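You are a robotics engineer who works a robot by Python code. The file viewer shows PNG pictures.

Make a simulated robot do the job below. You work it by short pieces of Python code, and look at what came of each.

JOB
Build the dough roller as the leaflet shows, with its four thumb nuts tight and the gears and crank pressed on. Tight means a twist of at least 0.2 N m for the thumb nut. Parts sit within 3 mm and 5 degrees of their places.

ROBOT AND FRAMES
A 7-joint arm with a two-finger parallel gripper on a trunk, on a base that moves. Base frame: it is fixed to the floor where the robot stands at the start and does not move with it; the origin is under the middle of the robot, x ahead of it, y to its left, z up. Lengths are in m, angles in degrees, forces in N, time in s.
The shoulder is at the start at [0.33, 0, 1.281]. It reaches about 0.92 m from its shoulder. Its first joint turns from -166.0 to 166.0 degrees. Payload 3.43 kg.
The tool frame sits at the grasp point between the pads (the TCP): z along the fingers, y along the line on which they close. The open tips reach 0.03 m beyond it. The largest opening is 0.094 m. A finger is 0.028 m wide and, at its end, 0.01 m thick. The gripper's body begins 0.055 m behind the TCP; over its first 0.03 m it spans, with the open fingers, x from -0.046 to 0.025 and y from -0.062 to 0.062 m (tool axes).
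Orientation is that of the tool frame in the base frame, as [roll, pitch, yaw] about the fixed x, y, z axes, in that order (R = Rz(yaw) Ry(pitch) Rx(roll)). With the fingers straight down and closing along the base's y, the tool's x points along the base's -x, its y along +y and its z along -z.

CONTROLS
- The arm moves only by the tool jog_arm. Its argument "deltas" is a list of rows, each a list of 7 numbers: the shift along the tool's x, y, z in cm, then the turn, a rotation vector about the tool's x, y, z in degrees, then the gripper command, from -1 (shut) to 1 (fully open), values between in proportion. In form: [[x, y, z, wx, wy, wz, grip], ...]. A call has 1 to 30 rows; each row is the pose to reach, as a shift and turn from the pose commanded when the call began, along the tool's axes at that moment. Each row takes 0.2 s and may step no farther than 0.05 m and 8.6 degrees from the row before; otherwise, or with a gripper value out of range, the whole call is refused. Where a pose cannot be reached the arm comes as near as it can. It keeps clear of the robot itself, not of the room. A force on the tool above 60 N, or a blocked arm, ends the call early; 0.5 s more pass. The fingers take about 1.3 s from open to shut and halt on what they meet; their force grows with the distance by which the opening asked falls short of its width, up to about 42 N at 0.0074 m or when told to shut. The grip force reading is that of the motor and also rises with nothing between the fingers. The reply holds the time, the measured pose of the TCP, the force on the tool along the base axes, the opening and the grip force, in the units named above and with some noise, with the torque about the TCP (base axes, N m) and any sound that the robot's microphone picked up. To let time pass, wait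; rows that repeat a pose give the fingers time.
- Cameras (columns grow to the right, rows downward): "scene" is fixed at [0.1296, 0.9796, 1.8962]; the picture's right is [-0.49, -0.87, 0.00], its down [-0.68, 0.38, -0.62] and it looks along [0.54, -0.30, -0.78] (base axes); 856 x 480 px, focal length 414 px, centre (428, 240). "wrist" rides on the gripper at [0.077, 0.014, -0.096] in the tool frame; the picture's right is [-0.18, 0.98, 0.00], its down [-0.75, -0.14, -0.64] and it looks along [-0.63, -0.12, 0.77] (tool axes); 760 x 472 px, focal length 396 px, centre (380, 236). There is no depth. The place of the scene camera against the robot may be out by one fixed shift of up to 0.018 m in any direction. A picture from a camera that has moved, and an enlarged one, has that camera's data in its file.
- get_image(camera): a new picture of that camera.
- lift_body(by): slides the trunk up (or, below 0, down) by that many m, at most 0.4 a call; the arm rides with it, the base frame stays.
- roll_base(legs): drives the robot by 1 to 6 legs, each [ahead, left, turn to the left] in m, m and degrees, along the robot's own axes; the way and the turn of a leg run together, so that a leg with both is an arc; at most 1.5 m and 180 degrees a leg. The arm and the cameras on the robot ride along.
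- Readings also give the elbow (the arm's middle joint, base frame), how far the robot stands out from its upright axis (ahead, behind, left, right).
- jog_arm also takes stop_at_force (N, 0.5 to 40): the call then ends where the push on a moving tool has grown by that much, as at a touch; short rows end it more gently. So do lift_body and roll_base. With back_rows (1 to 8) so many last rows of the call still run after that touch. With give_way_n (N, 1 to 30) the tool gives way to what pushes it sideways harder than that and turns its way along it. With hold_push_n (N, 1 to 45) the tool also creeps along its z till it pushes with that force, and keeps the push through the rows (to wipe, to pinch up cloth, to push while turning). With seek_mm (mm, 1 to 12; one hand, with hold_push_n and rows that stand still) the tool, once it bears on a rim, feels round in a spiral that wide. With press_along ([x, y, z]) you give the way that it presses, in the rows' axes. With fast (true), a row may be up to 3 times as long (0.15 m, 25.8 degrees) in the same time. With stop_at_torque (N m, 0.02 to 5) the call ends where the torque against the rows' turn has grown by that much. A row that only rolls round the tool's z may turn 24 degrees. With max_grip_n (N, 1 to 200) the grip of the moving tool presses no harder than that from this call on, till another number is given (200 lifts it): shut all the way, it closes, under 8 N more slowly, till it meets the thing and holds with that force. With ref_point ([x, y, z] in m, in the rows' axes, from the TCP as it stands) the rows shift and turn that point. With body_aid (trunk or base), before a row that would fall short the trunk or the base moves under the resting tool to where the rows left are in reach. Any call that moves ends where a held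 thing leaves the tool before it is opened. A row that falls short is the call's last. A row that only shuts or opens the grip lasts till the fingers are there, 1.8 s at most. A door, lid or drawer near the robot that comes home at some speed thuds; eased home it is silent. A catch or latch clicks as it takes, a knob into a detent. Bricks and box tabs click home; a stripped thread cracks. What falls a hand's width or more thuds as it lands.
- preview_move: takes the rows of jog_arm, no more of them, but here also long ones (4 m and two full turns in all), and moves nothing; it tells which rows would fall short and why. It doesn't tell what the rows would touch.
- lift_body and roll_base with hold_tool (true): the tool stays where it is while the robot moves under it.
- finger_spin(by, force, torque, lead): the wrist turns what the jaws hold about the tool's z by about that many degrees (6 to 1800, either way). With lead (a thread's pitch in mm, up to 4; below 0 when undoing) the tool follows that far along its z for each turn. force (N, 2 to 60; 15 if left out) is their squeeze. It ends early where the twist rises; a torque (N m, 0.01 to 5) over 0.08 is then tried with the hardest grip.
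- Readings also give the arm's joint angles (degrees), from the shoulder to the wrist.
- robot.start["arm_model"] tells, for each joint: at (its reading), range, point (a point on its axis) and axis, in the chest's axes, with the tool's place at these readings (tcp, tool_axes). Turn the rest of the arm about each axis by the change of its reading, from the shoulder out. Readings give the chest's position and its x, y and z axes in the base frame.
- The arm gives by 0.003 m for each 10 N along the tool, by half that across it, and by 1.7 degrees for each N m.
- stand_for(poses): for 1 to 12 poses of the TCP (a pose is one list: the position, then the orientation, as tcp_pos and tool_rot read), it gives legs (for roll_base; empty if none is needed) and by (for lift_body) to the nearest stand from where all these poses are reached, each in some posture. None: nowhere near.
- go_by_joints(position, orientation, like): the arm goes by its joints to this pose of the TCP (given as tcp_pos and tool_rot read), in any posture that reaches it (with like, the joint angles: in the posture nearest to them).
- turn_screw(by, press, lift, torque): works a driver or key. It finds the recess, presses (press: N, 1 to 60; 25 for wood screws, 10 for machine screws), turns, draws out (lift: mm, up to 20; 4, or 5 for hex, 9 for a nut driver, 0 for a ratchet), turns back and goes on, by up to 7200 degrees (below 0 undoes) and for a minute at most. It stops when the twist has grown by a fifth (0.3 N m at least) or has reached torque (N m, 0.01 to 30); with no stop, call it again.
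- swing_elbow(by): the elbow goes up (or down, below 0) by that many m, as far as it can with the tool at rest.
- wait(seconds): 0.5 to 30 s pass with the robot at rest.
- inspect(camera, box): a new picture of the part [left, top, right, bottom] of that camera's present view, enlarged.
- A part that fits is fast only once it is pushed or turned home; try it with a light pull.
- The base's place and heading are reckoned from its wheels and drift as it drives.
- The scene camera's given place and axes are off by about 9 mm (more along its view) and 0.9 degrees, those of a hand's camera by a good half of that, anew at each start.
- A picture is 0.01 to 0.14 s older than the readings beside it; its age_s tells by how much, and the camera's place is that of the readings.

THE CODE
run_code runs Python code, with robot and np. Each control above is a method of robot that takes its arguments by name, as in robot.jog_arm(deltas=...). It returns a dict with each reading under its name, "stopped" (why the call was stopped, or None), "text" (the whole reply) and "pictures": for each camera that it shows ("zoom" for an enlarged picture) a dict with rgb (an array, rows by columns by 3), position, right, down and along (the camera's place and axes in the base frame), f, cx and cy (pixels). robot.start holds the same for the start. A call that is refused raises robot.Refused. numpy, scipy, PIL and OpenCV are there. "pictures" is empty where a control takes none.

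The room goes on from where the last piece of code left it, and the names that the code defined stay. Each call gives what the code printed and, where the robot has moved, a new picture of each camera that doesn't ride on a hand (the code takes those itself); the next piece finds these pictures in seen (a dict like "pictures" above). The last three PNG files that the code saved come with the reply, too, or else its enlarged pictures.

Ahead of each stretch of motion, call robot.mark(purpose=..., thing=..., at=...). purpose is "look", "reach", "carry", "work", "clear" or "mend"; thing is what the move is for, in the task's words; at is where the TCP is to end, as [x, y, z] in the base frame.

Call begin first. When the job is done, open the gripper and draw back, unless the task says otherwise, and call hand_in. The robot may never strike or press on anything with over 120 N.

Request:
begin()

```text
The code runs in /workdir/runs/start0.
time: 0.0
tcp_pos: [0.6476, -0.2603, 1.1811]
tool_rot: [180.0, 0.0, -180.0]
contact_force: [0.2, -0.8, -0.3]
torque: [-0.01, 0.0, 0.01]
gripper_width: 0.0939
grasp_force: 0.0
joint angles: [94.1, 88.1, -69.1, 130.7, 102.5, -107.0, 38.2]
elbow: [0.3374, -0.3725, 1.2834]
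trunk travel left (down, up): [-0.476, 0.134]
robot x, y, heading: [0.0016, 0.0009, 0.1]
stands out: [0.697, 0.45, 0.29, 0.443]
chest position: [0.33, 0.0003, 1.2801]
chest axes: [[1.0, 0.0, -0.0001], [0.0, 1.0, 0.0001], [0.0001, -0.0001, 1.0]]
at 0 s; pictures: scene
```

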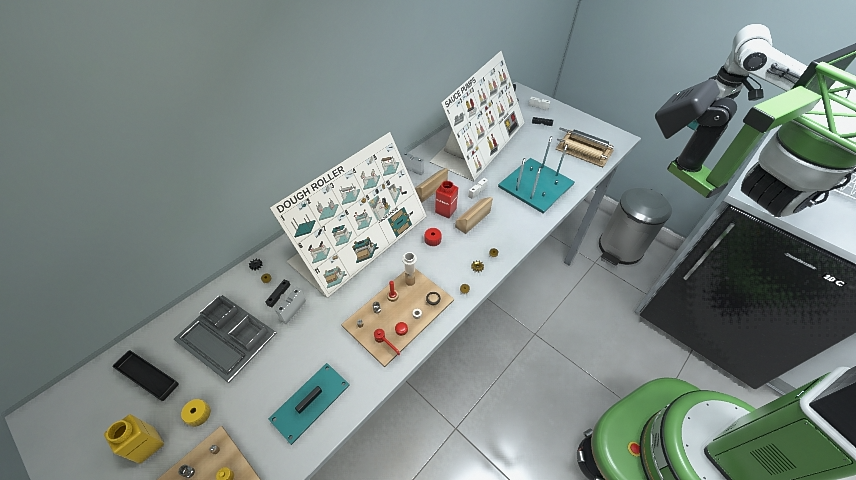

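```python
import numpy as np, json
from PIL import Image
print({k:(v if k!='pictures' else list(v.keys())) for k,v in robot.start.items()})
def save(p,name):
    Image.fromarray(p['rgb']).save(name)
r=robot.inspect(camera='scene',box=[260,125,440,305])
p=r['pictures']['zoom']; print(p['rgb'].shape, {k:v for k,v in p.items() if k!='rgb'})
save(p,'z1.png')
r=robot.inspect(camera='scene',box=[480,80,650,230]); save(r['pictures']['zoom'],'z2.png')
r=robot.get_image(camera='wrist'); save(r['pictures']['wrist'],'w0.png'); print({k:v for k,v in r['pictures']['wrist'].items() if k!='rgb'})
```

```text
{'stopped': None, 'text': 'time: 0.0\ntcp_pos: [0.6476, -0.2603, 1.1811]\ntool_rot: [180.0, 0.0, -180.0]\ncontact_force: [0.2, -0.8, -0.3]\ntorque: [-0.01, 0.0, 0.01]\ngripper_width: 0.0939\ngrasp_force: 0.0\njoint angles: [94.1, 88.1, -69.1, 130.7, 102.5, -107.0, 38.2]\nelbow: [0.3374, -0.3725, 1.2834]\ntrunk travel left (down, up): [-0.476, 0.134]\nrobot x, y, heading: [0.0016, 0.0009, 0.1]\nstands out: [0.697, 0.45, 0.29, 0.443]\nchest position: [0.33, 0.0003, 1.2801]\nchest axes: [[1.0, 0.0, -0.0001], [0.0, 1.0, 0.0001], [0.0001, -0.0001, 1.0]]', 'time': 0.0, 'tcp_pos': [0.6476, -0.2603, 1.1811], 'tool_rot': [180.0, 0.0, -180.0], 'contact_force': [0.2, -0.8, -0.3], 'torque': [-0.01, 0.0, 0.01], 'gripper_width': 0.0939, 'grasp_force': 0.0, 'joint angles': [94.1, 88.1, -69.1, 130.7, 102.5, -107.0, 38.2], 'elbow': [0.3374, -0.3725, 1.2834], 'trunk travel left (down, up)': [-0.476, 0.134], 'robot x, y, heading': [0.0016, 0.0009, 0.1], 'stands out': [0.697, 0.45, 0.29, 0.443], 'chest position': [0.33, 0.0003, 1.2801], 'chest axes': [[1.0, 0.0, -0.0001], [0.0, 1.0, 0.0001], [0.0001, -0.0001, 1.0]], 'pictures': ['scene', 'wrist'], 'arm_model': {'at': [94.05, 88.06, -69.09, 130.75, 102.5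, -106.99, 38.22], 'range': [[-164.0, 164.0], [-66.0, 124.0], [-147.0, 147.0], [2.0, 147.0], [-164.0, 164.0], [-115.0, 115.0], [-172.0, 172.0]], 'point': [[-0.0002, 0.0001, 0.1003], [-0.0002, 0.0001, 0.0003], [-0.008, -0.1109, -0.0035], [0.0085, -0.3727, 0.0011], [0.1084, -0.3407, 0.0397], [0.3165, -0.2591, 0.1051], [0.3165, -0.2591, 0.0351]], 'axis': [[0.0001, -0.0001, -1.0], [-0.9975, 0.0707, -0.0001], [-0.0707, -0.9969, -0.0338], [-0.3584, -0.0062, 0.9335], [0.7514, 0.5916, 0.2924], [0.6185, -0.7858, 0.0003], [0.0003, -0.0001, -1.0]], 'slides': [False, False, False, False, False, False, False], 'tcp': [0.3166, -0.2591, -0.0999], 'tool_axes': [[-1.0, 0.0002, -0.0003], [0.0002, 1.0, -0.0001], [0.0003, -0.0001, -1.0]]}}
(480, 856, 3) {'position': array([0.1296, 0.9796, 1.8962]), 'right': array([-0.4868, -0.8735,  0.    ]), 'down': array([-0.6841,  0.3813, -0.6218]), 'along': array([ 0.5432, -0.3027, -0.7831]), 'f': 1105.3, 'cx': 636.0, 'cy': 306.7, 'age_s': 0.12}
{'position': array([ 0.5699, -0.2447,  1.2768]), 'right': array([ 0.1856,  0.9827, -0.    ]), 'down': array([ 0.7522, -0.142 ,  0.6433]), 'along': array([ 0.6322, -0.1195, -0.7656]), 'f': 395.5, 'cx': 380.0, 'cy': 236.0, 'age_s': 0.134}
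at 0 s; pictures: z1.png, z2.png, w0.png
```

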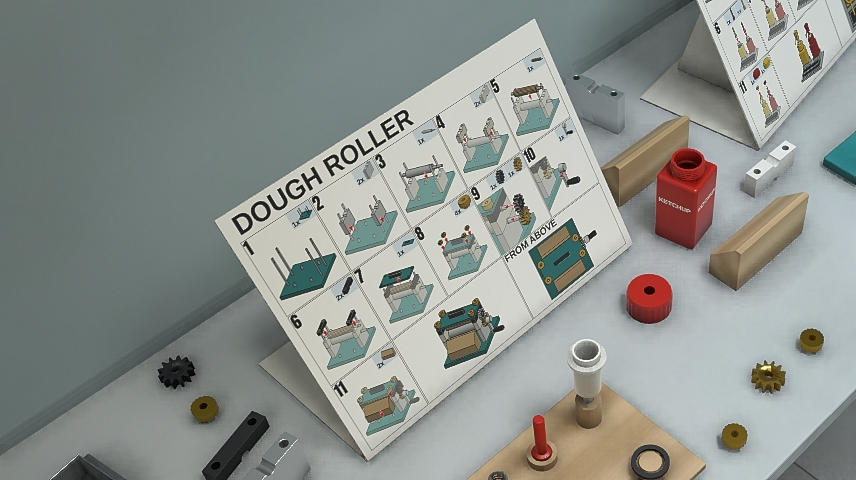

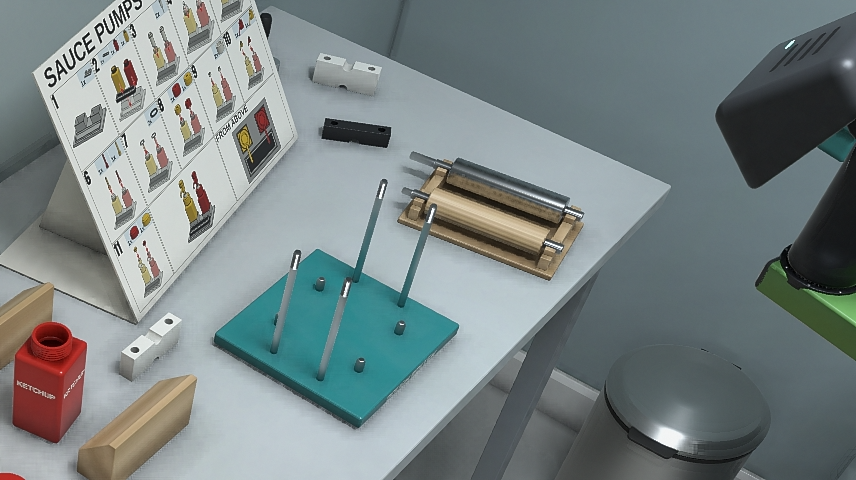

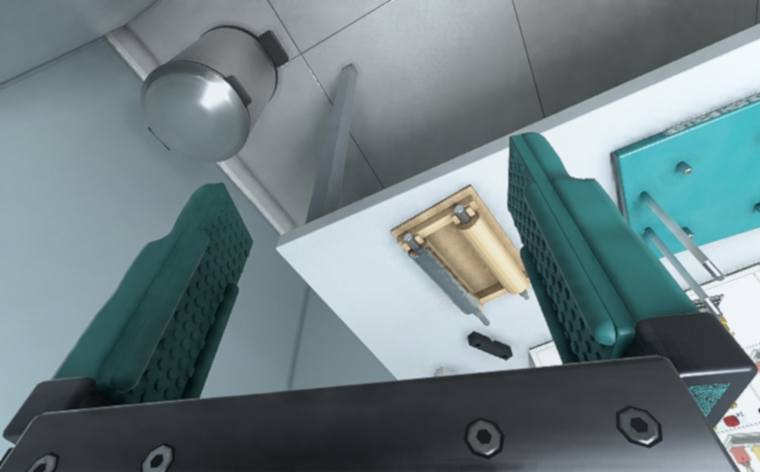

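```python
import cv2
def zoom(box,name=None,cam='scene'):
    r=robot.inspect(camera=cam,box=box); p=r['pictures']['zoom']
    if name: save(p,name)
    return p
S0=robot.start['pictures']['scene']
print({k:v for k,v in S0.items() if k!='rgb'})
zoom([270,170,360,240],'z1.png')
zoom([340,135,430,205],'z2.png')
zoom([295,215,385,298],'z3.png')
```

```text
{'position': array([0.1296, 0.9796, 1.8962]), 'right': array([-0.4868, -0.8735,  0.    ]), 'down': array([-0.6841,  0.3813, -0.6218]), 'along': array([ 0.5432, -0.3027, -0.7831]), 'f': 414.5, 'cx': 428.0, 'cy': 240.0, 'age_s': 0.12}
at 0 s; pictures: z1.png, z2.png, z3.png
```

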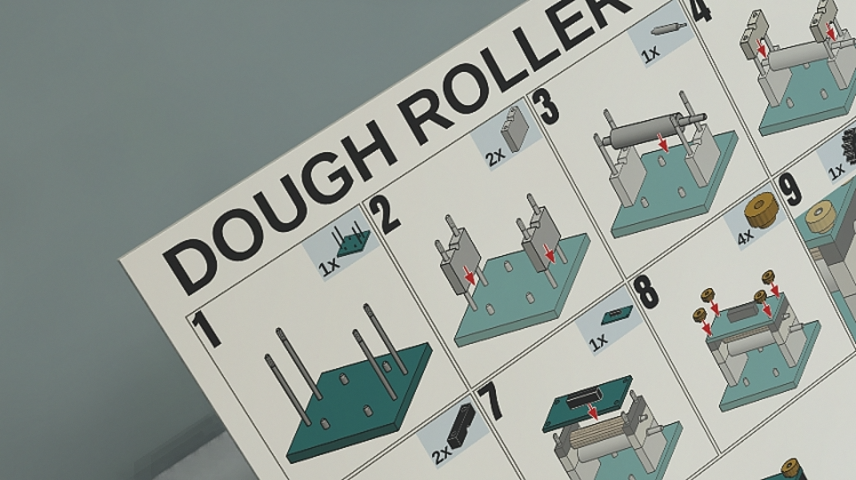

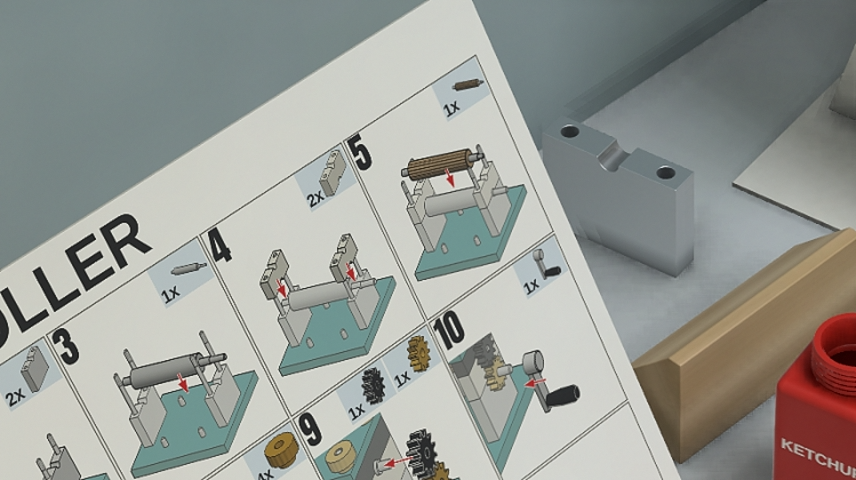

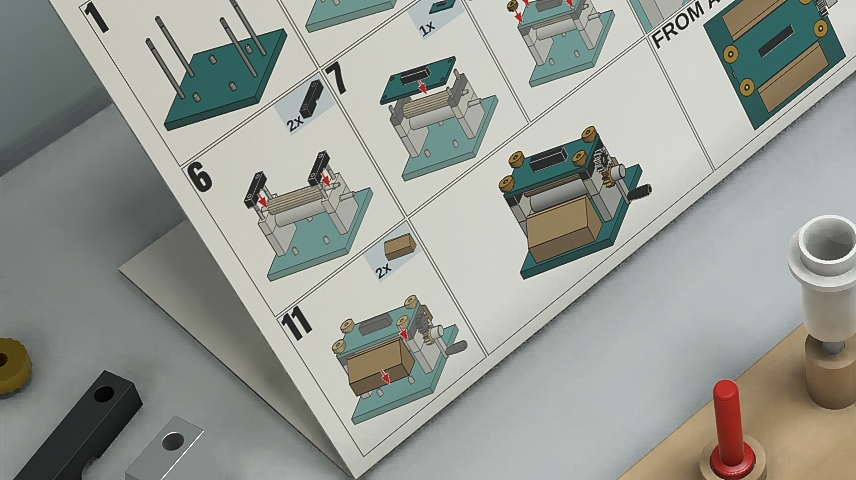

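```python
def mosaic(x0,y0,x1,y1,cam='scene',Z=6,W=856,H=480,base=None):
    # returns mosaic in base picture coordinates * Z
    if base is None: base=S0
    out=np.zeros((int((y1-y0)*Z),int((x1-x0)*Z),3),np.uint8)
    w=W/Z; h=H/Z
    ys=np.arange(y0,y1,h-4); xs=np.arange(x0,x1,w-4)
    for y in ys:
        for x in xs:
            xx=min(x,W-w); yy=min(y,H-h)
            p=zoom([xx,yy,xx+w,yy+h],cam=cam)
            s=p['f']/base['f']
            # zoom px u = s*(u0-cx0)+cx
            M=np.array([[Z/s,0,Z*(base['cx']-p['cx']/s-x0)],[0,Z/s,Z*(base['cy']-p['cy']/s-y0)]])
            im=cv2.warpAffine(p['rgb'],M,(out.shape[1],out.shape[0]),flags=cv2.INTER_CUBIC)
            m=cv2.warpAffine(np.full(p['rgb'].shape[:2],255,np.uint8),M,(out.shape[1],out.shape[0]))
            m=cv2.erode(m,np.ones((5,5),np.uint8))==255
            out[m]=im[m]
    return out
MOS=mosaic(0,40,660,480)
np.save('mos0.npy',MOS)
print(MOS.shape)
def m2(u,v): return ((u)*6,(v-40)*6)
src=np.float32([m2(270.6,206.8),m2(389.2,132.2),m2(426,217),m2(327.3,297.5)])
dst=np.float32([[0,0],[2000,0],[2000,1400],[0,1400]])
Hh=cv2.getPerspectiveTransform(src,dst)
L=cv2.warpPerspective(MOS,Hh,(2000,1400),flags=cv2.INTER_CUBIC)
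Image.fromarray(L).save('leaf.png')
```

```text
(2640, 3960, 3)
at 0 s; pictures: leaf.png
```

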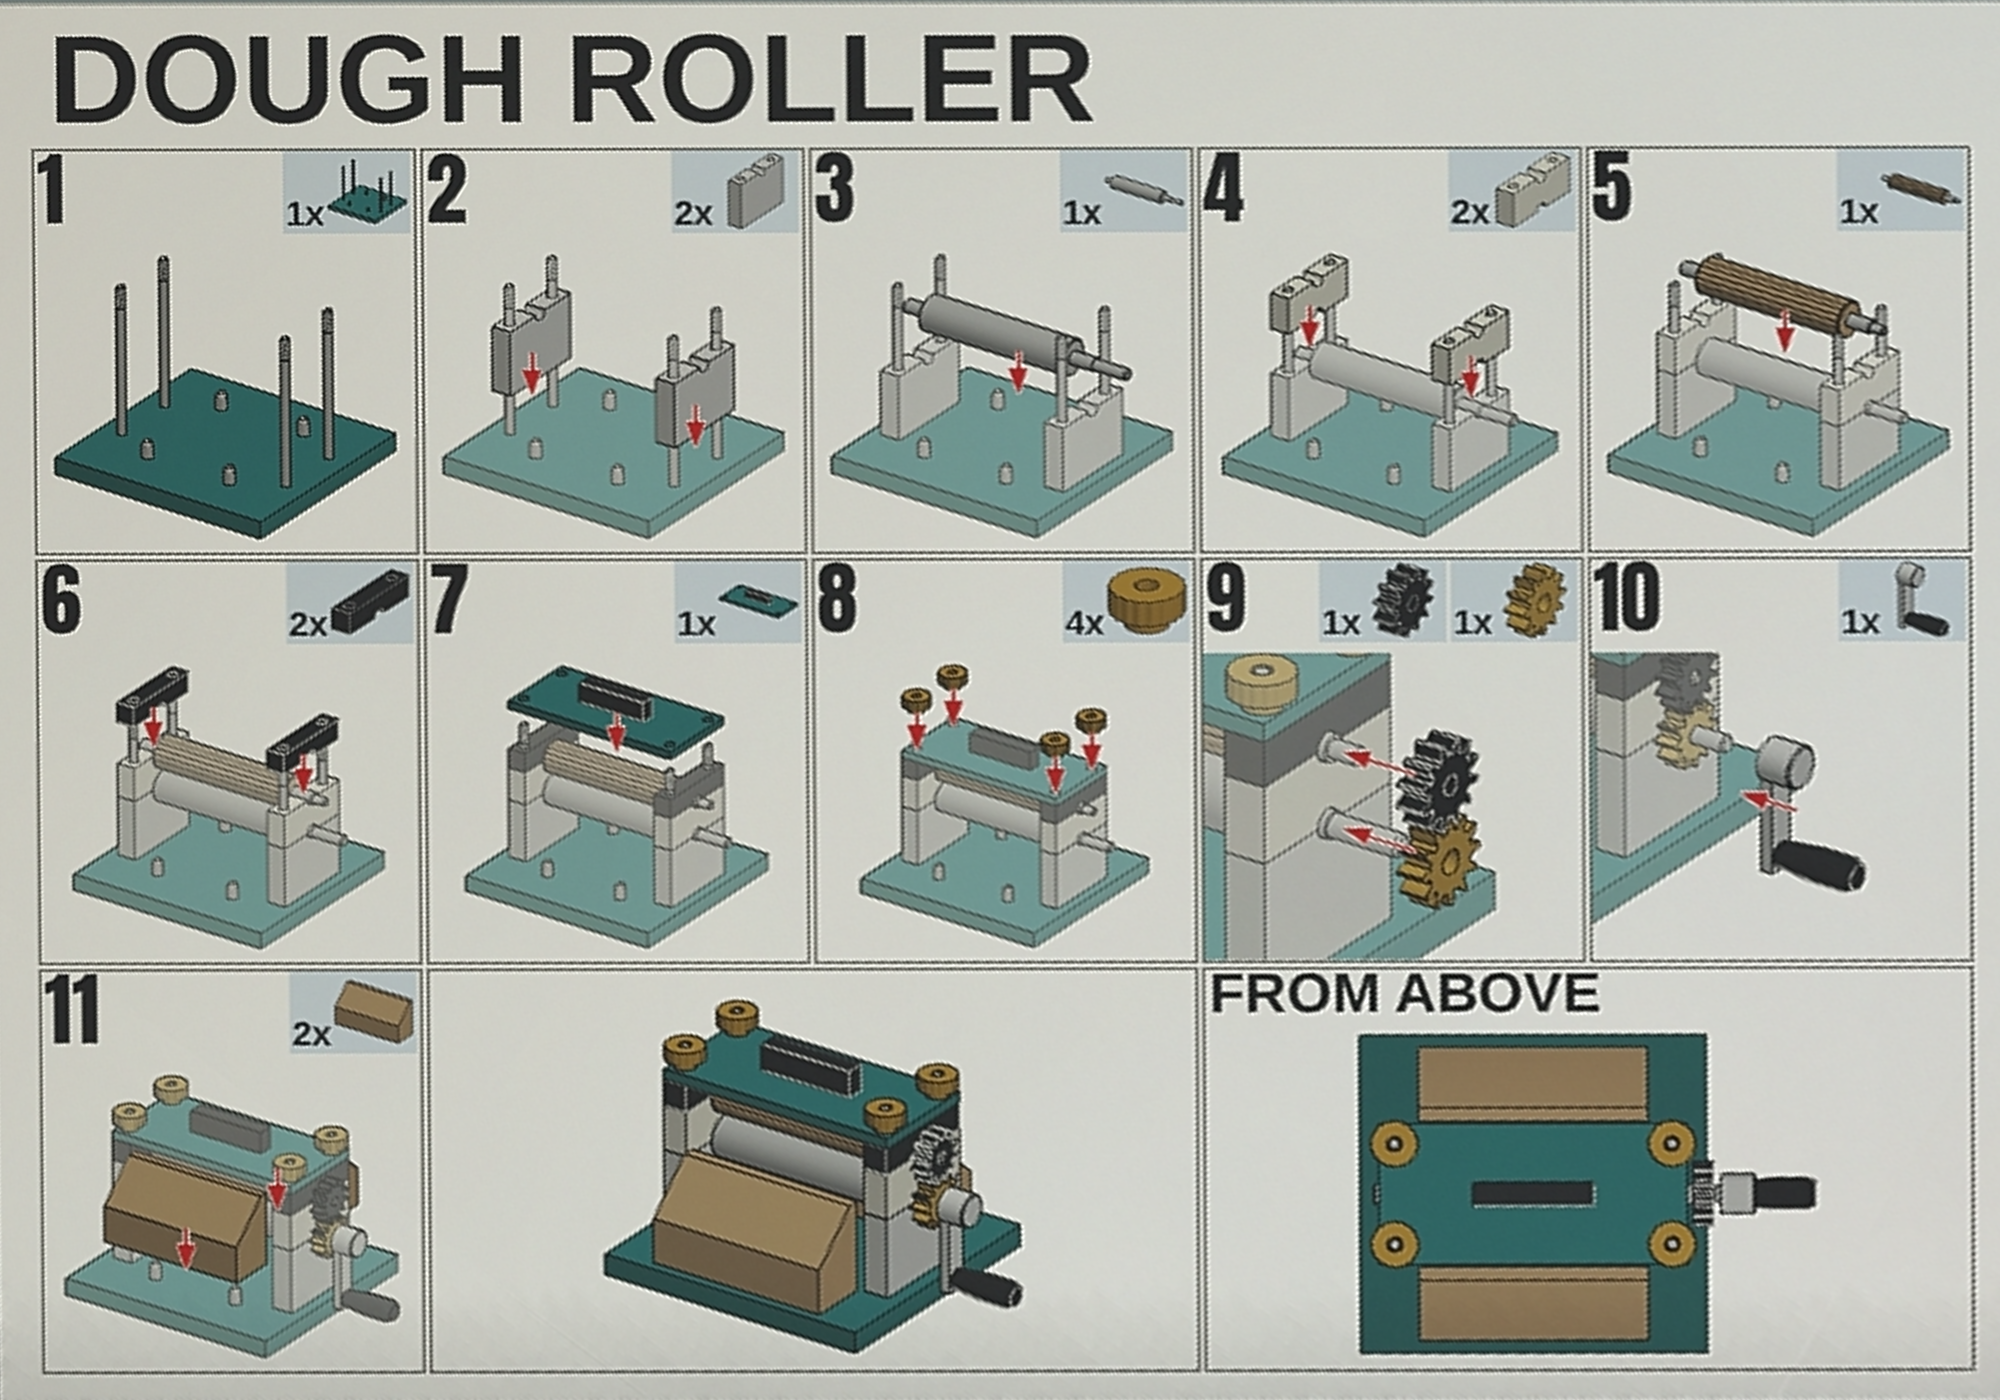

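```python
def mcrop(x0,y0,x1,y1,name,M=None,s=1):
    M=MOS if M is None else M
    c=M[int((y0-40)*6):int((y1-40)*6),int(x0*6):int(x1*6)]
    if s!=1: c=cv2.resize(c,None,fx=s,fy=s,interpolation=cv2.INTER_CUBIC)
    Image.fromarray(c).save(name)
mcrop(390,60,650,250,'a.png')
mcrop(220,210,520,400,'b.png')
mcrop(0,280,370,480,'c.png',s=0.8)
```

```text
at 0 s; pictures: a.png, b.png, c.png
```

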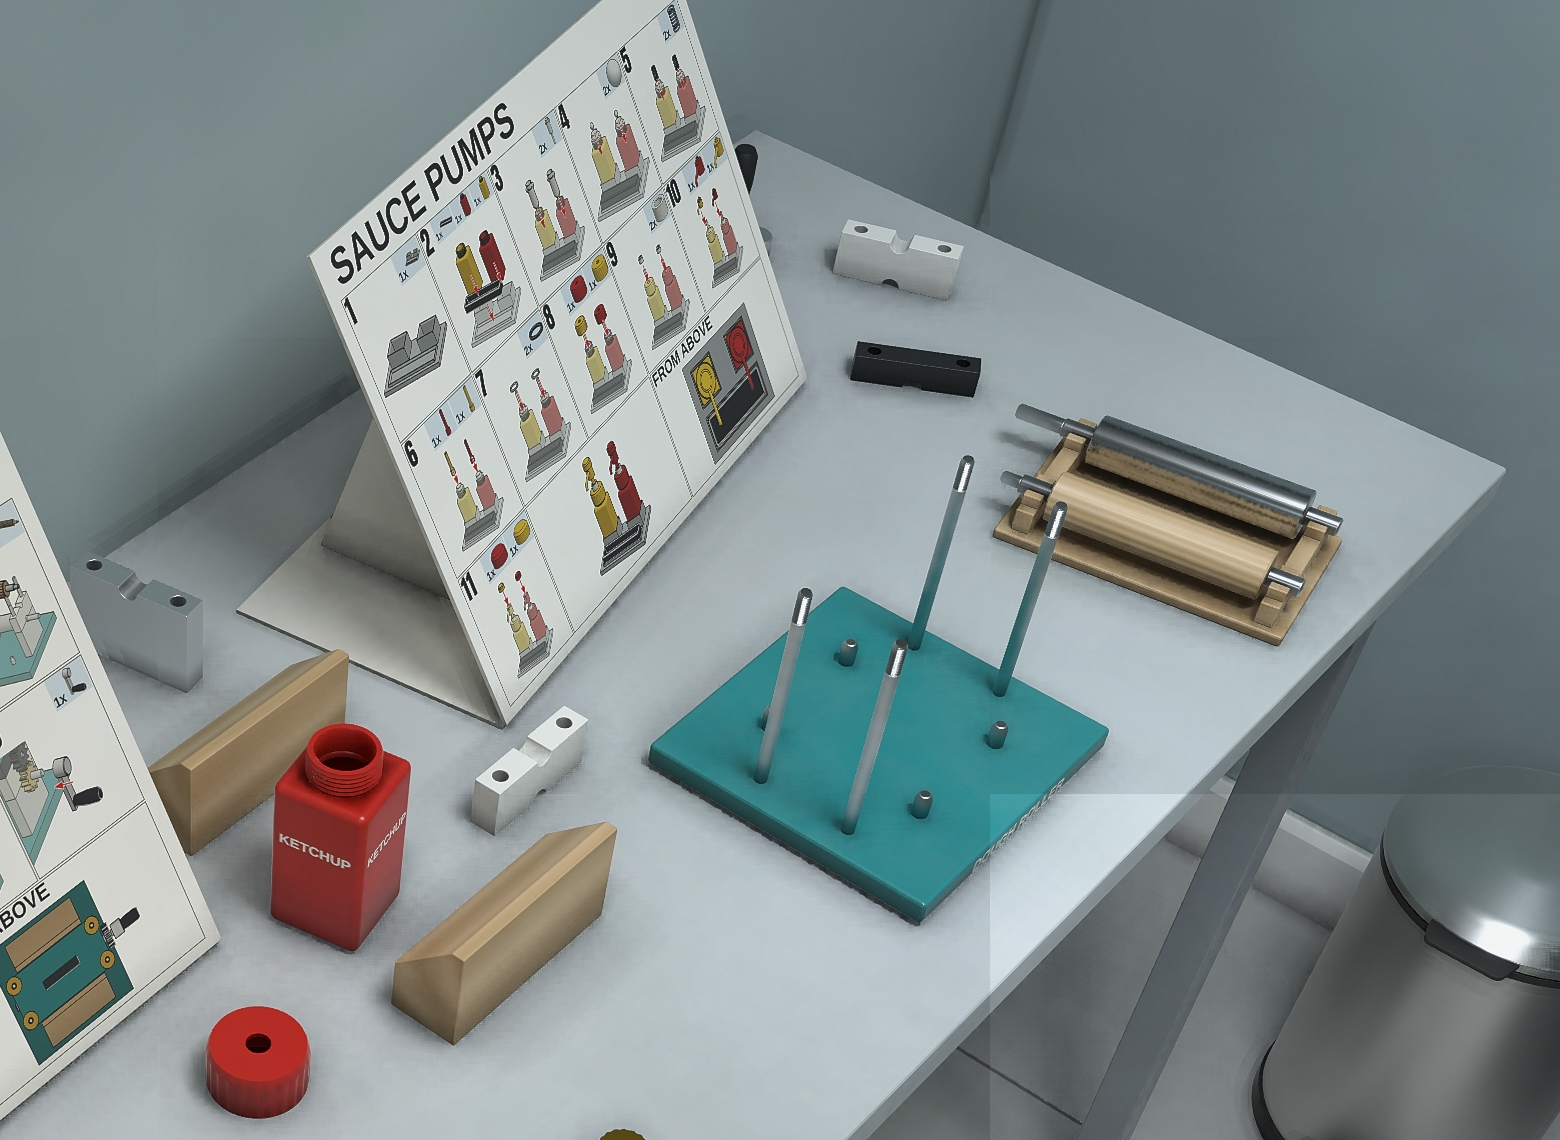

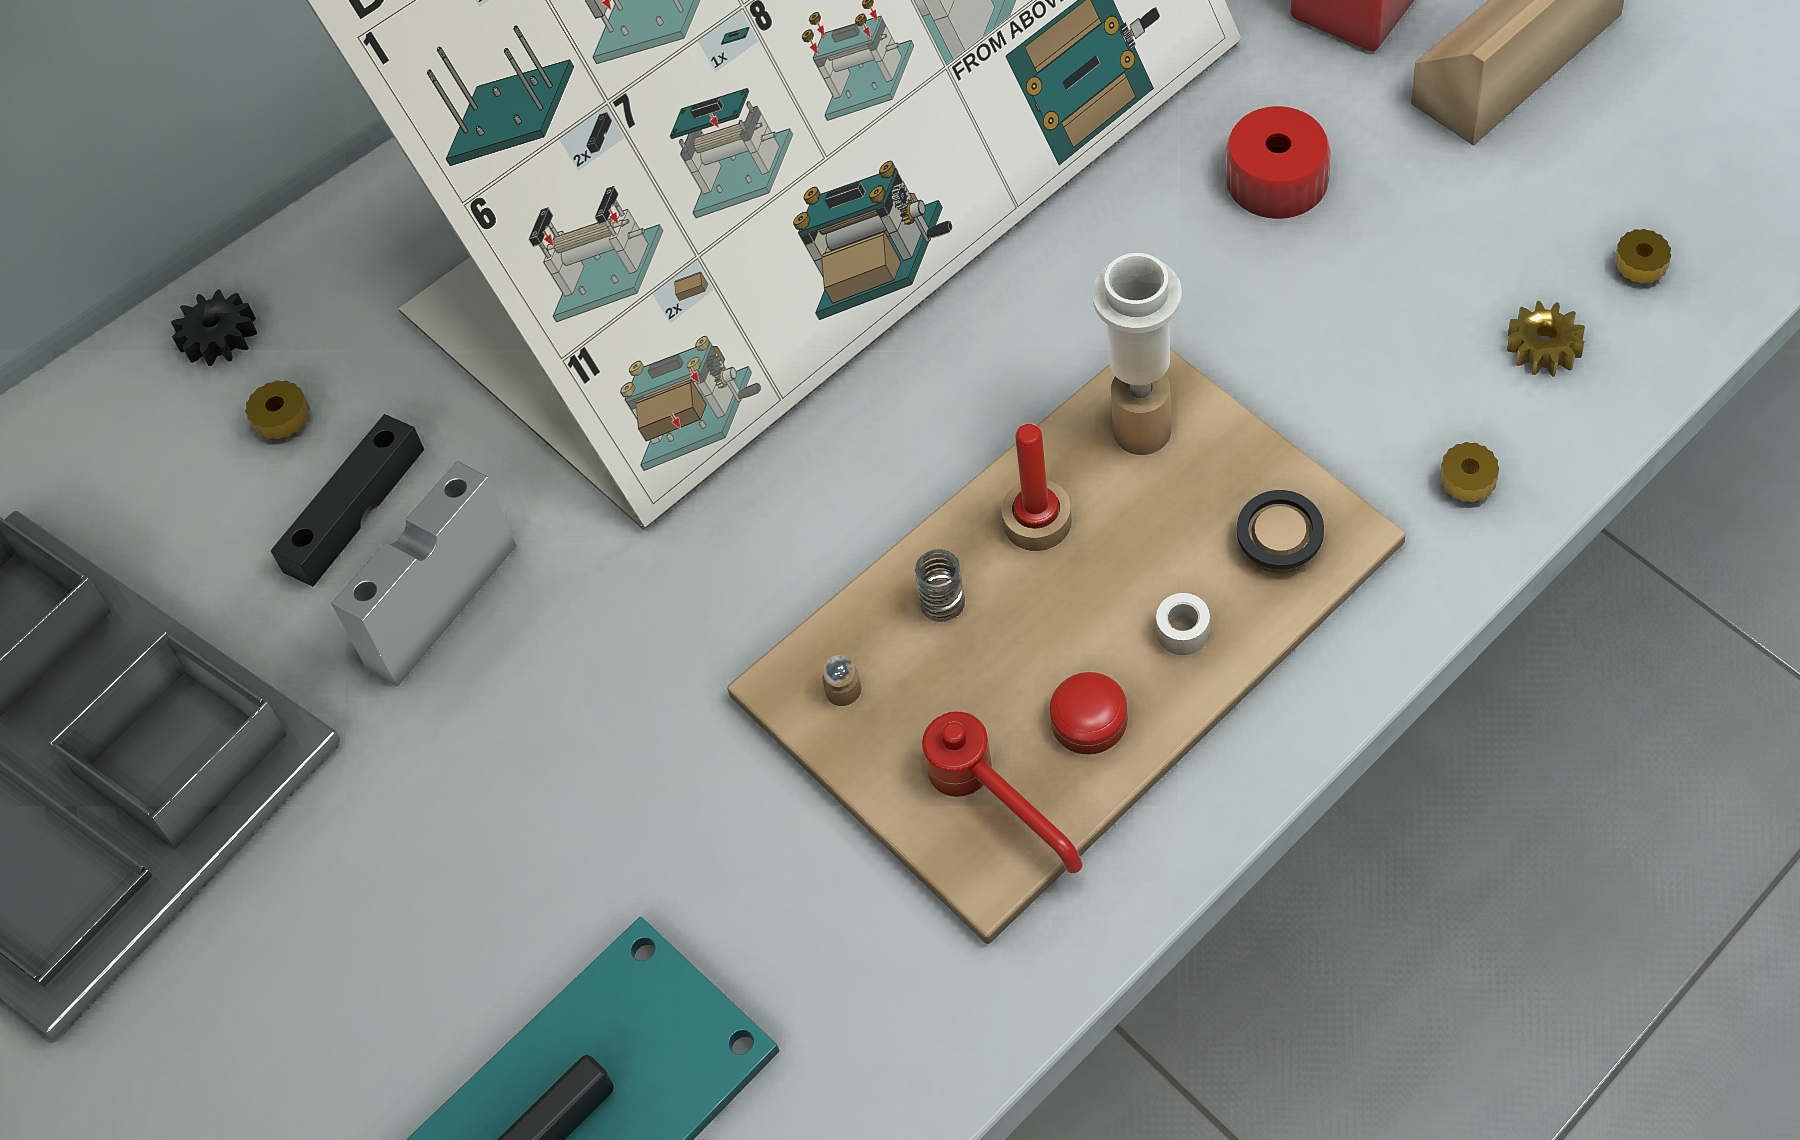

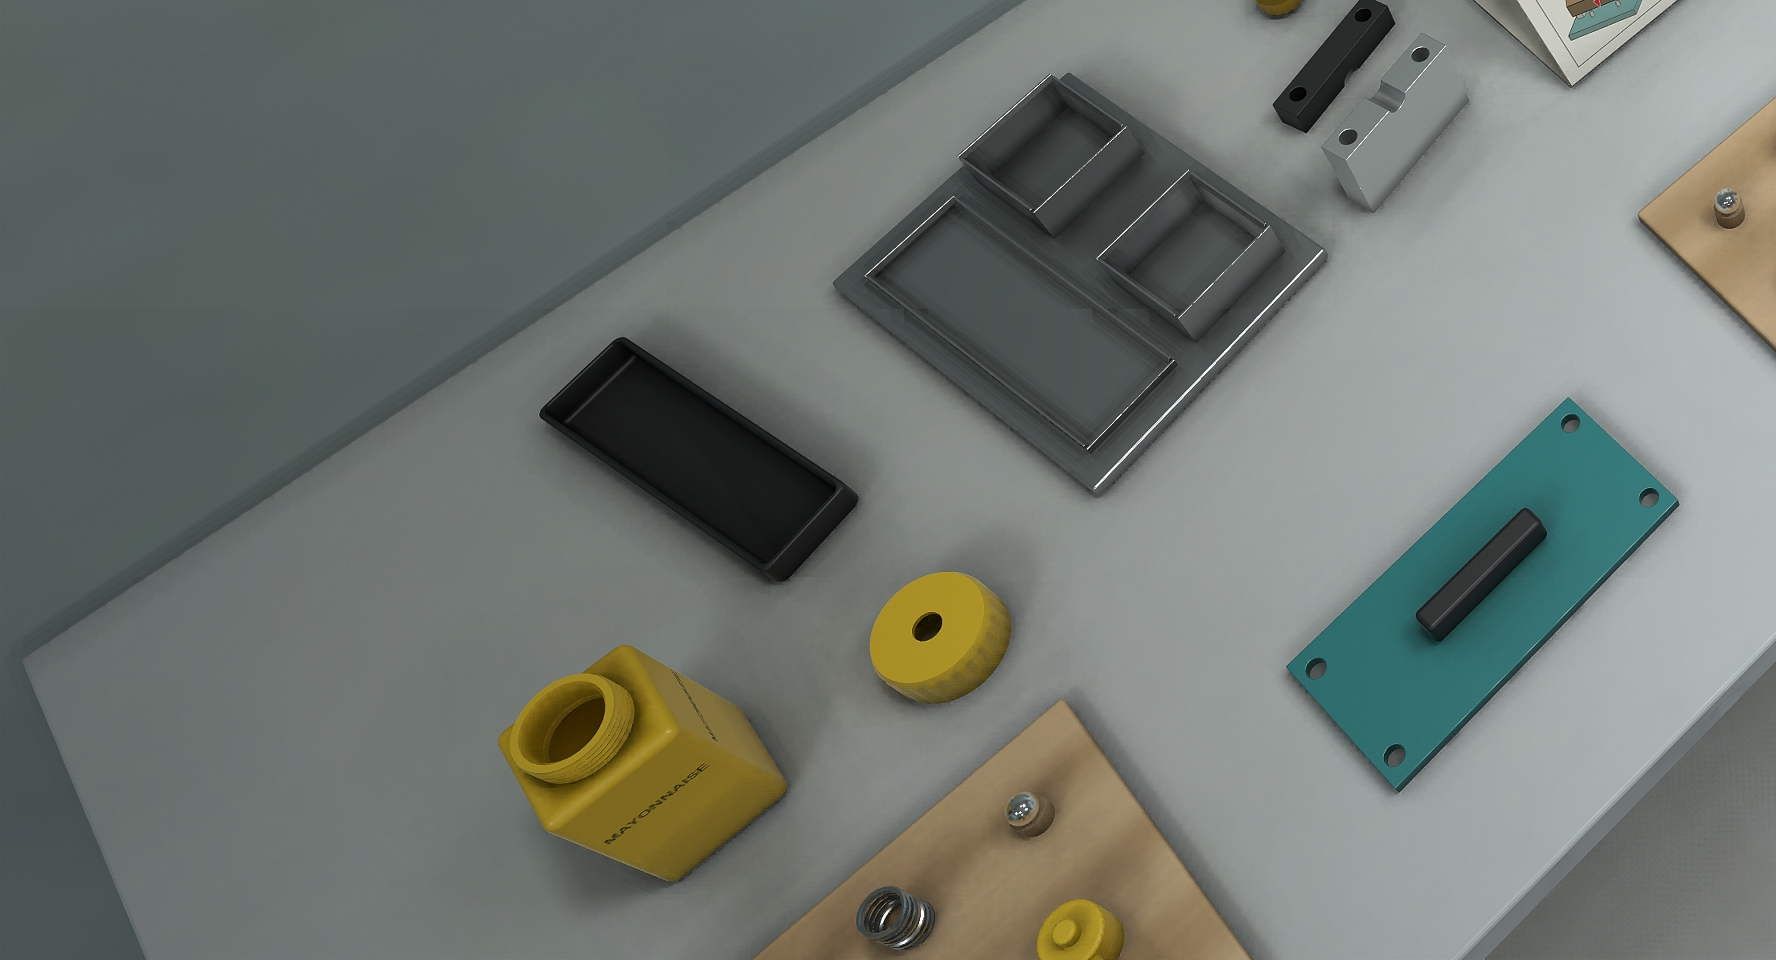

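```python
from scipy.spatial.transform import Rotation as Rot
np.set_printoptions(precision=4,suppress=True,linewidth=160)
def ray(p,u,v):
    d=np.array(p['along'])+np.array(p['right'])*(u-p['cx'])/p['f']+np.array(p['down'])*(v-p['cy'])/p['f']
    return np.array(p['position']),d/np.linalg.norm(d)
def onz(p,u,v,z):
    o,d=ray(p,u,v); return o+d*(z-o[2])/d[2]
def proj(p,X):
    X=np.asarray(X,float)-p['position']
    z=X@p['along']
    return np.stack([p['cx']+p['f']*(X@p['right'])/z,p['cy']+p['f']*(X@p['down'])/z],-1)
def tri(rays):
    A=np.zeros((3,3));b=np.zeros(3)
    for o,d in rays:
        M=np.eye(3)-np.outer(d,d);A+=M;b+=M@o
    X=np.linalg.solve(A,b)
    return X,[round(float(np.linalg.norm(np.cross(X-o,d))),4) for o,d in rays]
W0=robot.start['pictures']['wrist']
pz=zoom([260,170,560,400],'w1.png',cam='wrist'); print({k:v for k,v in pz.items() if k!='rgb'})
pz2=zoom([560,70,760,340],'w2.png',cam='wrist'); print({k:v for k,v in pz2.items() if k!='rgb'})
print(tri([ray(W0,277,240),ray(S0,640.8,138)]))
```

```text
{'position': array([ 0.5699, -0.2447,  1.2768]), 'right': array([ 0.1856,  0.9827, -0.    ]), 'down': array([ 0.7522, -0.142 ,  0.6433]), 'along': array([ 0.6322, -0.1195, -0.7656]), 'f': 811.7, 'cx': 318.4, 'cy': 135.4, 'age_s': 0.134}
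{'position': array([ 0.5699, -0.2447,  1.2768]), 'right': array([ 0.1856,  0.9827, -0.    ]), 'down': array([ 0.7522, -0.142 ,  0.6433]), 'along': array([ 0.6322, -0.1195, -0.7656]), 'f': 691.4, 'cx': 95.7, 'cy': 290.2, 'age_s': 0.134}
(array([ 0.9254, -0.4726,  0.8154]), [0.0032, 0.0032])
at 0 s; pictures: w1.png, w2.png
```

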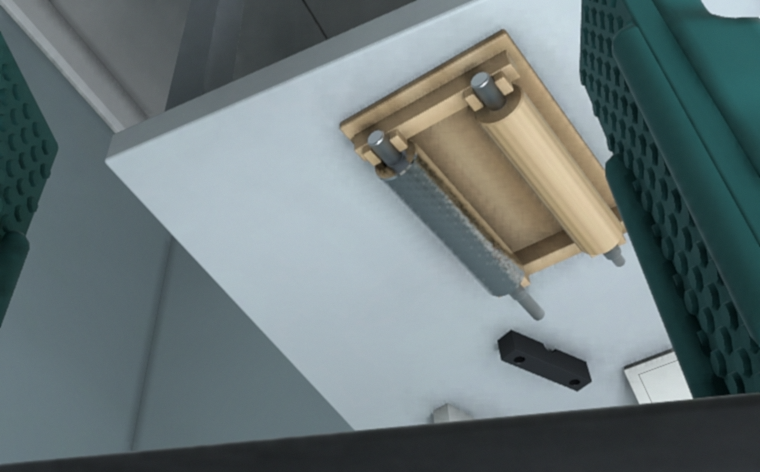

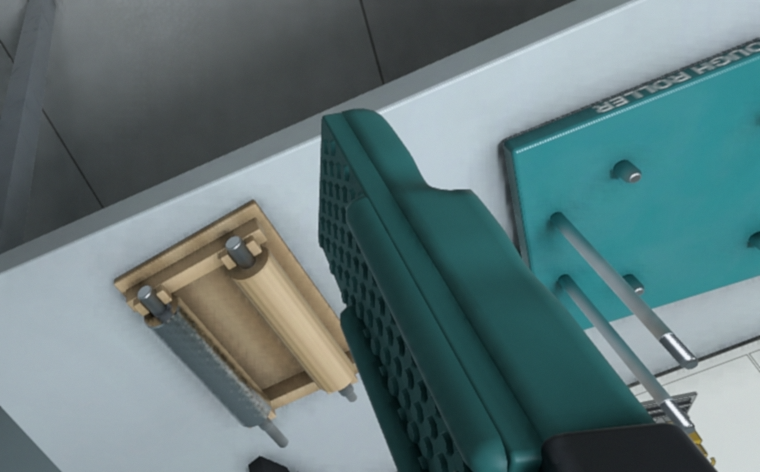

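```python
A=lambda x,y:(390+x/6,60+y/6)
B=lambda x,y:(220+x/6,210+y/6)
C=lambda x,y:(x/4.8,280+y/4.8)
prs={'tablecorner':(A(1505,468),pz,(106,160)),
'rack corner1':(A(1280,640),pz,(504,30)),
'rack corner2':(A(1341,538),pz,(340,124)),
'steel end':(A(1340,525),pz,(376,137)),
'wood end':(A(1302,584),pz,(481,80)),
'steel long end':(A(1018,411),pz,(540,317)),
'wood long end':(A(1003,478),pz,(620,263)),
'cap hole1':(A(963,363),pz,(519,360)),
'cap hole2':(A(874,351),pz,(575,383)),
'base corner':(A(1108,732),pz2,(512,148)),
'pin':(A(1000,725),pz2,(634,177)),
'rod top near':(A(1060,503),pz2,(692,364)),
'rod base near':(A(1000,692),pz2,(555,218)),
'rod base far':(A(916,646),pz2,(562,281)),
}
for k,(a,p,b) in prs.items(): print(k,*tri([ray(S0,*a),ray(p,*b)]))
ZT=0.815
pts={'table corners':[(A(1505,468),0),(A(753,130),0),(C(24,658),0),(C(1460,958),0)],
'base':[(A(650,762),0),(A(919,924),0),(A(1108,745),0)],
'greyA':[(A(188,691),0),(A(202,682),0)],
'greyB':[(B(396,686),0),(B(516,545),0)],
'whiteA':[(A(495,834),0),(A(581,760),0)],
'whiteB':[(A(834,274),0),(A(949,300),0)],
'capA':[(A(851,381),0),(A(975,397),0)],
'capB':[(B(312,586),0),(B(423,449),0)],
'plate':[(C(1399,793),0),(C(1679,505),0)],
'nuts':[(B(275,403),.014),(B(1470,466),.014),(B(1644,250),.014)],
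'gears':[(B(211,321),.012),(B(1546,331),.012)],
'rampA':[(A(454,1045),0),(A(601,915),0),(A(392,1003),0)],
'rampB':[(A(191,855),0)],
'crank':[(A(762,240),0.01)],
'leafD':[(B(644,527),0),(A(219,942),0),(B(400,311),0)],
'leafS':[(A(503,725),0),(A(806,381),0),(A(237,611),0)],
'ketchup':[(A(354,951),0),(A(273,917),0),(A(401,890),0)],
}
for k,l in pts.items(): print(k,[onz(S0,*a,ZT+h).round(3).tolist() for a,h in l])
```

```text
tablecorner [ 0.9309 -0.4752  0.818 ] [0.0093, 0.0093]
rack corner1 [ 0.8556 -0.1822  0.8431] [0.0074, 0.0074]
rack corner2 [ 0.9142 -0.2954  0.8385] [0.0079, 0.0079]
steel end [ 0.9041 -0.2705  0.8678] [0.0091, 0.0091]
wood end [ 0.8692 -0.2014  0.8716] [0.008, 0.008]
steel long end [ 1.0981 -0.1682  0.8742] [0.0139, 0.0139]
wood long end [ 1.0463 -0.1105  0.8742] [0.0128, 0.0128]
cap hole1 [ 1.1692 -0.1839  0.863 ] [0.0141, 0.0141]
cap hole2 [ 1.209  -0.1373  0.8648] [0.0145, 0.0145]
base corner [ 0.8338 -0.0145  0.8601] [0.008, 0.008]
pin [0.8565 0.0559 0.8806] [0.0086, 0.0086]
rod top near [0.8896 0.0229 1.0097] [0.0093, 0.0093]
rod base near [0.8912 0.0223 0.8657] [0.01, 0.01]
rod base far [0.9497 0.0396 0.8669] [0.0115, 0.0115]
table corners [[0.922, -0.47, 0.815], [1.52, -0.274, 0.815], [0.9, 1.754, 0.815], [0.407, 1.149, 0.815]]
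base [[0.972, 0.212, 0.815], [0.785, 0.152, 0.815], [0.846, -0.046, 0.815]]
greyA [[1.167, 0.431, 0.815], [1.17, 0.419, 0.815]]
greyB [[0.808, 1.068, 0.815], [0.854, 0.992, 0.815]]
whiteA [[0.967, 0.329, 0.815], [0.994, 0.248, 0.815]]
whiteB [[1.331, -0.209, 0.815], [1.263, -0.262, 0.815]]
capA [[1.22, -0.138, 0.815], [1.162, -0.203, 0.815]]
capB [[0.881, 1.088, 0.815], [0.932, 1.016, 0.815]]
plate [[0.491, 1.152, 0.815], [0.557, 0.975, 0.815]]
nuts [[0.985, 1.073, 0.829], [0.655, 0.559, 0.829], [0.725, 0.405, 0.829]]
gears [[1.054, 1.088, 0.827], [0.707, 0.479, 0.827]]
rampA [[0.84, 0.439, 0.815], [0.881, 0.311, 0.815], [0.883, 0.453, 0.815]]
rampB [[1.04, 0.497, 0.815]]
crank [[1.381, -0.178, 0.825]]
leafD [[0.833, 0.933, 0.815], [0.972, 0.516, 0.815], [1.022, 1.0, 0.815]]
leafS [[1.044, 0.273, 0.815], [1.236, -0.11, 0.815], [1.218, 0.366, 0.815]]
ketchup [[0.927, 0.452, 0.815], [0.973, 0.479, 0.815], [0.955, 0.403, 0.815]]
at 0 s; pictures: none, as the robot has not moved
```

```python
zoom([600,0,856,240],'a.png')
zoom([560,330,856,480],'b.png')
im=np.hstack([cv2.resize(MOS[(100-40)*6:(170-40)*6,550*6:620*6],None,fx=2,fy=2,interpolation=cv2.INTER_CUBIC),cv2.resize(MOS[(235-40)*6:(305-40)*6,445*6:515*6],None,fx=2,fy=2,interpolation=cv2.INTER_CUBIC)])
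Image.fromarray(im).save('c.png')
import inspect as _i
print([m for m in dir(robot) if not m.startswith('_')])
```

```text
['Refused', 'start']
at 0 s; pictures: a.png, b.png, c.png
```

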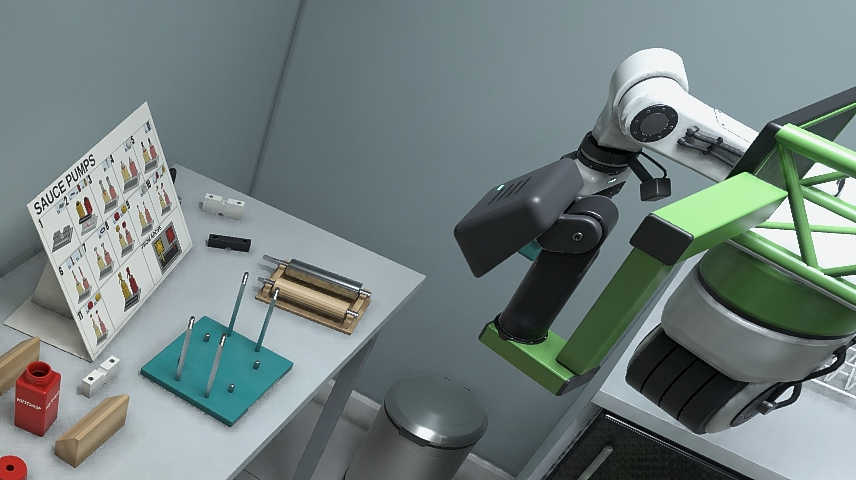

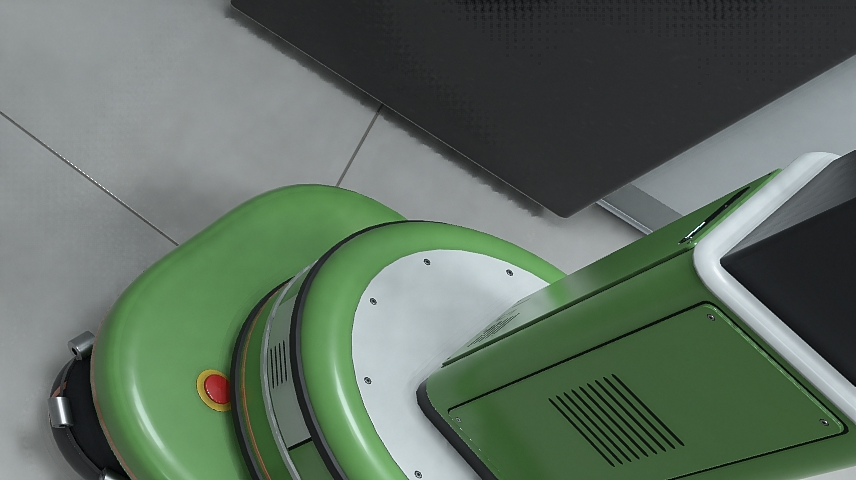

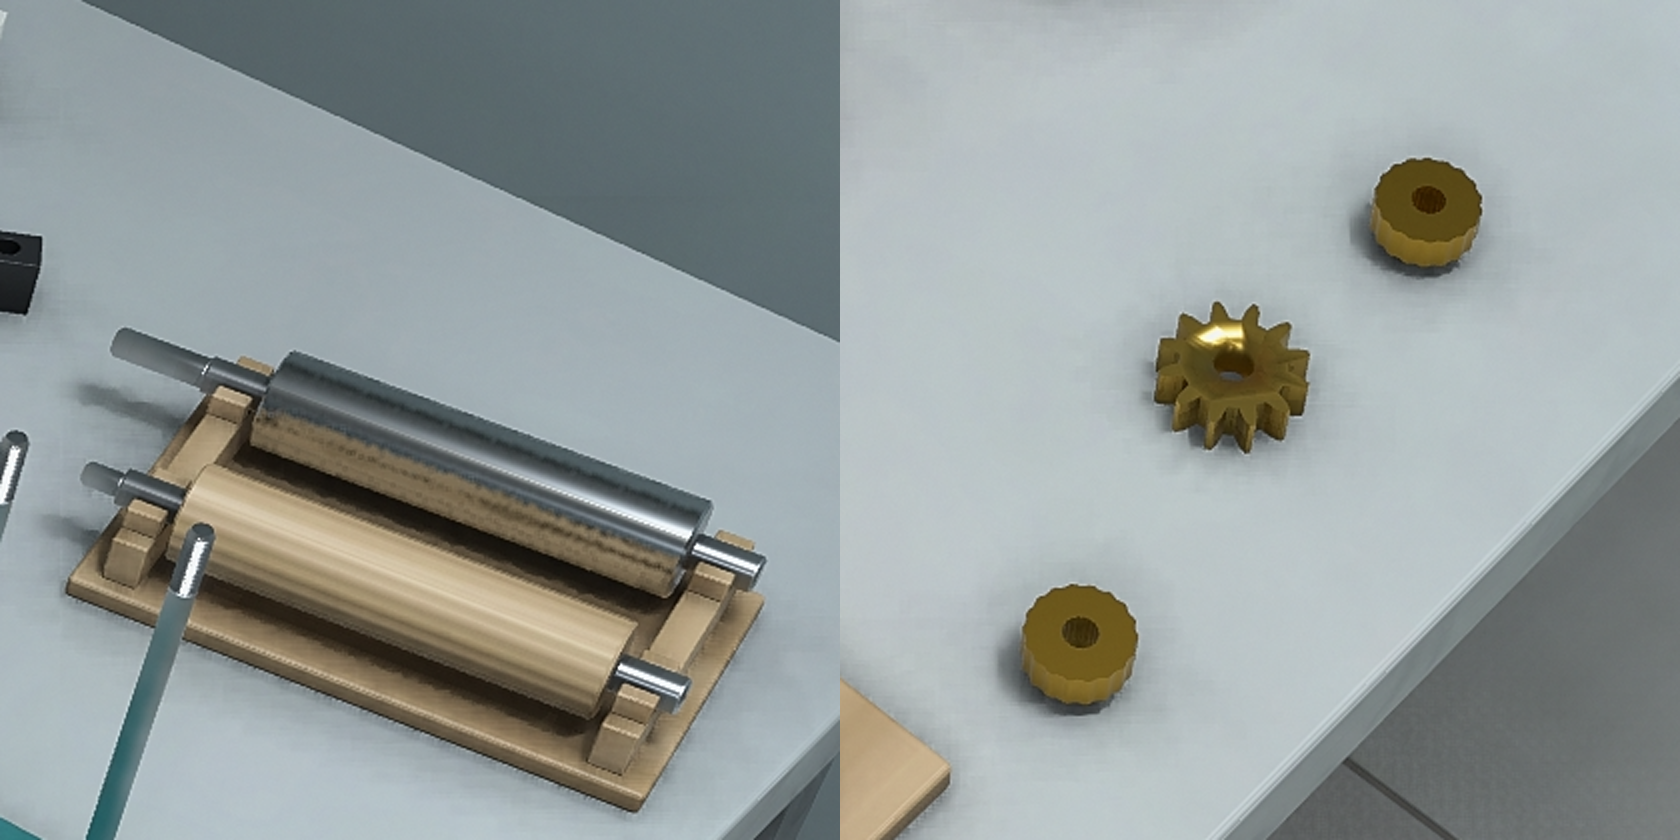

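```python
ZT=0.84
c=[onz(S0,*a,ZT) for a,h in pts['table corners']]
TH=np.degrees(np.arctan2(c[3][1]-c[0][1],c[3][0]-c[0][0]))-90; print(TH, np.degrees(np.arctan2(c[2][1]-c[1][1],c[2][0]-c[1][0]))-90)
EW=np.array([np.cos(np.radians(TH)),np.sin(np.radians(TH)),0]);EU=np.array([-EW[1],EW[0],0]);EZ=np.array([0,0,1.])
def wu(X): return np.array([X@EW,X@EU,X[2]])
for k,l in pts.items(): print(k,[wu(onz(S0,*a,ZT+h)).round(3).tolist() for a,h in l])
print('fridge',[ (onz(S0,*a,0.1).round(2),wu(onz(S0,*a,0.1)).round(2)) for a in [(756,387),(641,313)]])
print('leg',wu(onz(S0,568,264,0)),'bin',wu(onz(S0,622,255,0)))
# leaflet tops: above the middle between front and back feet
for nm,px,w in [('D',(270.6,206.8),1.16),('D',(389.2,132.2),1.16),('S',(441.5,103),1.16),('S',(501,51),1.16)]:
    print(nm,[wu(onz(S0,*px,z)).round(3) for z in (1.05,1.1,1.15)])
AM=robot.start['arm_model']
QA=np.array(AM['at']);QR=np.array(AM['range']);PT=np.array(AM['point']);AX=np.array(AM['axis']);AX/=np.linalg.norm(AX,axis=1)[:,None]
T0=np.eye(4);T0[:3,:3]=np.array(AM['tool_axes']).T;T0[:3,3]=AM['tcp']
def fk(q,allp=False):
    T=np.eye(4);P=[];Ax=[]
    for i in range(7):
        P.append(T[:3,:3]@PT[i]+T[:3,3]);Ax.append(T[:3,:3]@AX[i])
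        R=Rot.from_rotvec(AX[i]*np.radians(q[i]-QA[i])).as_matrix()
        M=np.eye(4);M[:3,:3]=R;M[:3,3]=PT[i]-R@PT[i];T=T@M
    return (T@T0,np.array(P),np.array(Ax)) if allp else T@T0
print(fk(QA)); print(fk(np.zeros(7),True))
```

```text
17.63071533269958 16.98884255119323
table corners [[0.729, -0.69, 0.84], [1.344, -0.685, 0.84], [1.367, 1.388, 0.84], [0.729, 0.97, 0.84]]
base [[0.977, -0.07, 0.84], [0.785, -0.07, 0.84], [0.783, -0.272, 0.84]]
greyA [[1.224, 0.076, 0.84], [1.223, 0.064, 0.84]]
greyB [[1.078, 0.776, 0.84], [1.099, 0.692, 0.84]]
whiteA [[1.007, 0.041, 0.84], [1.009, -0.043, 0.84]]
whiteB [[1.187, -0.567, 0.84], [1.108, -0.597, 0.84]]
capA [[1.105, -0.469, 0.84], [1.032, -0.512, 0.84]]
capB [[1.152, 0.772, 0.84], [1.177, 0.691, 0.84]]
plate [[0.808, 0.948, 0.84], [0.816, 0.764, 0.84]]
nuts [[1.244, 0.728, 0.854], [0.785, 0.347, 0.854], [0.804, 0.184, 0.854]]
gears [[1.313, 0.722, 0.852], [0.81, 0.258, 0.852]]
rampA [[0.921, 0.181, 0.84], [0.922, 0.049, 0.84], [0.966, 0.181, 0.84]]
rampB [[1.126, 0.176, 0.84]]
crank [[1.243, -0.553, 0.85]]
leafD [[1.061, 0.643, 0.84], [1.067, 0.214, 0.84], [1.257, 0.649, 0.84]]
leafS [[1.062, -0.034, 0.84], [1.128, -0.447, 0.84], [1.252, 0.001, 0.84]]
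ketchup [[1.007, 0.167, 0.84], [1.058, 0.179, 0.84], [1.018, 0.113, 0.84]]
fridge [(array([-0.02, -0.56,  0.1 ]), array([-0.19, -0.52,  0.1 ])), (array([ 0.48, -0.4 ,  0.1 ]), array([ 0.33, -0.52,  0.1 ]))]
leg [ 0.7649 -0.6135  0.    ] bin [ 0.5747 -0.878   0.    ]
D [array([1.281, 0.619, 1.05 ]), array([1.23 , 0.635, 1.1  ]), array([1.179, 0.652, 1.15 ])]
D [array([1.283, 0.163, 1.05 ]), array([1.232, 0.206, 1.1  ]), array([1.181, 0.249, 1.15 ])]
S [array([ 1.269, -0.078,  1.05 ]), array([ 1.219, -0.021,  1.1  ]), array([1.169, 0.037, 1.15 ])]
S [array([ 1.339, -0.518,  1.05 ]), array([ 1.285, -0.435,  1.1  ]), array([ 1.23 , -0.351,  1.15 ])]
[[-1.      0.0002  0.0003  0.3166]
 [ 0.0002  1.     -0.0001 -0.2591]
 [-0.0003 -0.0001 -1.     -0.0999]
 [ 0.      0.      0.      1.    ]]
(array([[-1.    ,  0.0002,  0.    , -0.0003],
       [ 0.0002,  1.    , -0.0002, -0.0646],
       [-0.    , -0.0002, -1.    , -0.9047],
       [ 0.    ,  0.    ,  0.    ,  1.    ]]), array([[-0.0002,  0.0001,  0.1003],
       [-0.0002,  0.0001,  0.0003],
       [-0.0002,  0.0001, -0.111 ],
       [ 0.0372,  0.0001, -0.3707],
       [-0.0003,  0.    , -0.476 ],
       [-0.0004, -0.0646, -0.6997],
       [-0.0004, -0.0646, -0.7697]]), array([[ 0.0001, -0.0001, -1.    ],
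       [-0.0001, -1.    ,  0.0001],
       [ 0.0001, -0.0002, -1.    ],
       [-0.0002, -1.    ,  0.0002],
       [ 0.0001, -0.0002, -1.    ],
       [-0.0003, -1.    ,  0.0002],
       [ 0.    , -0.0002, -1.    ]]))
at 0 s; pictures: none, as the robot has not moved
```

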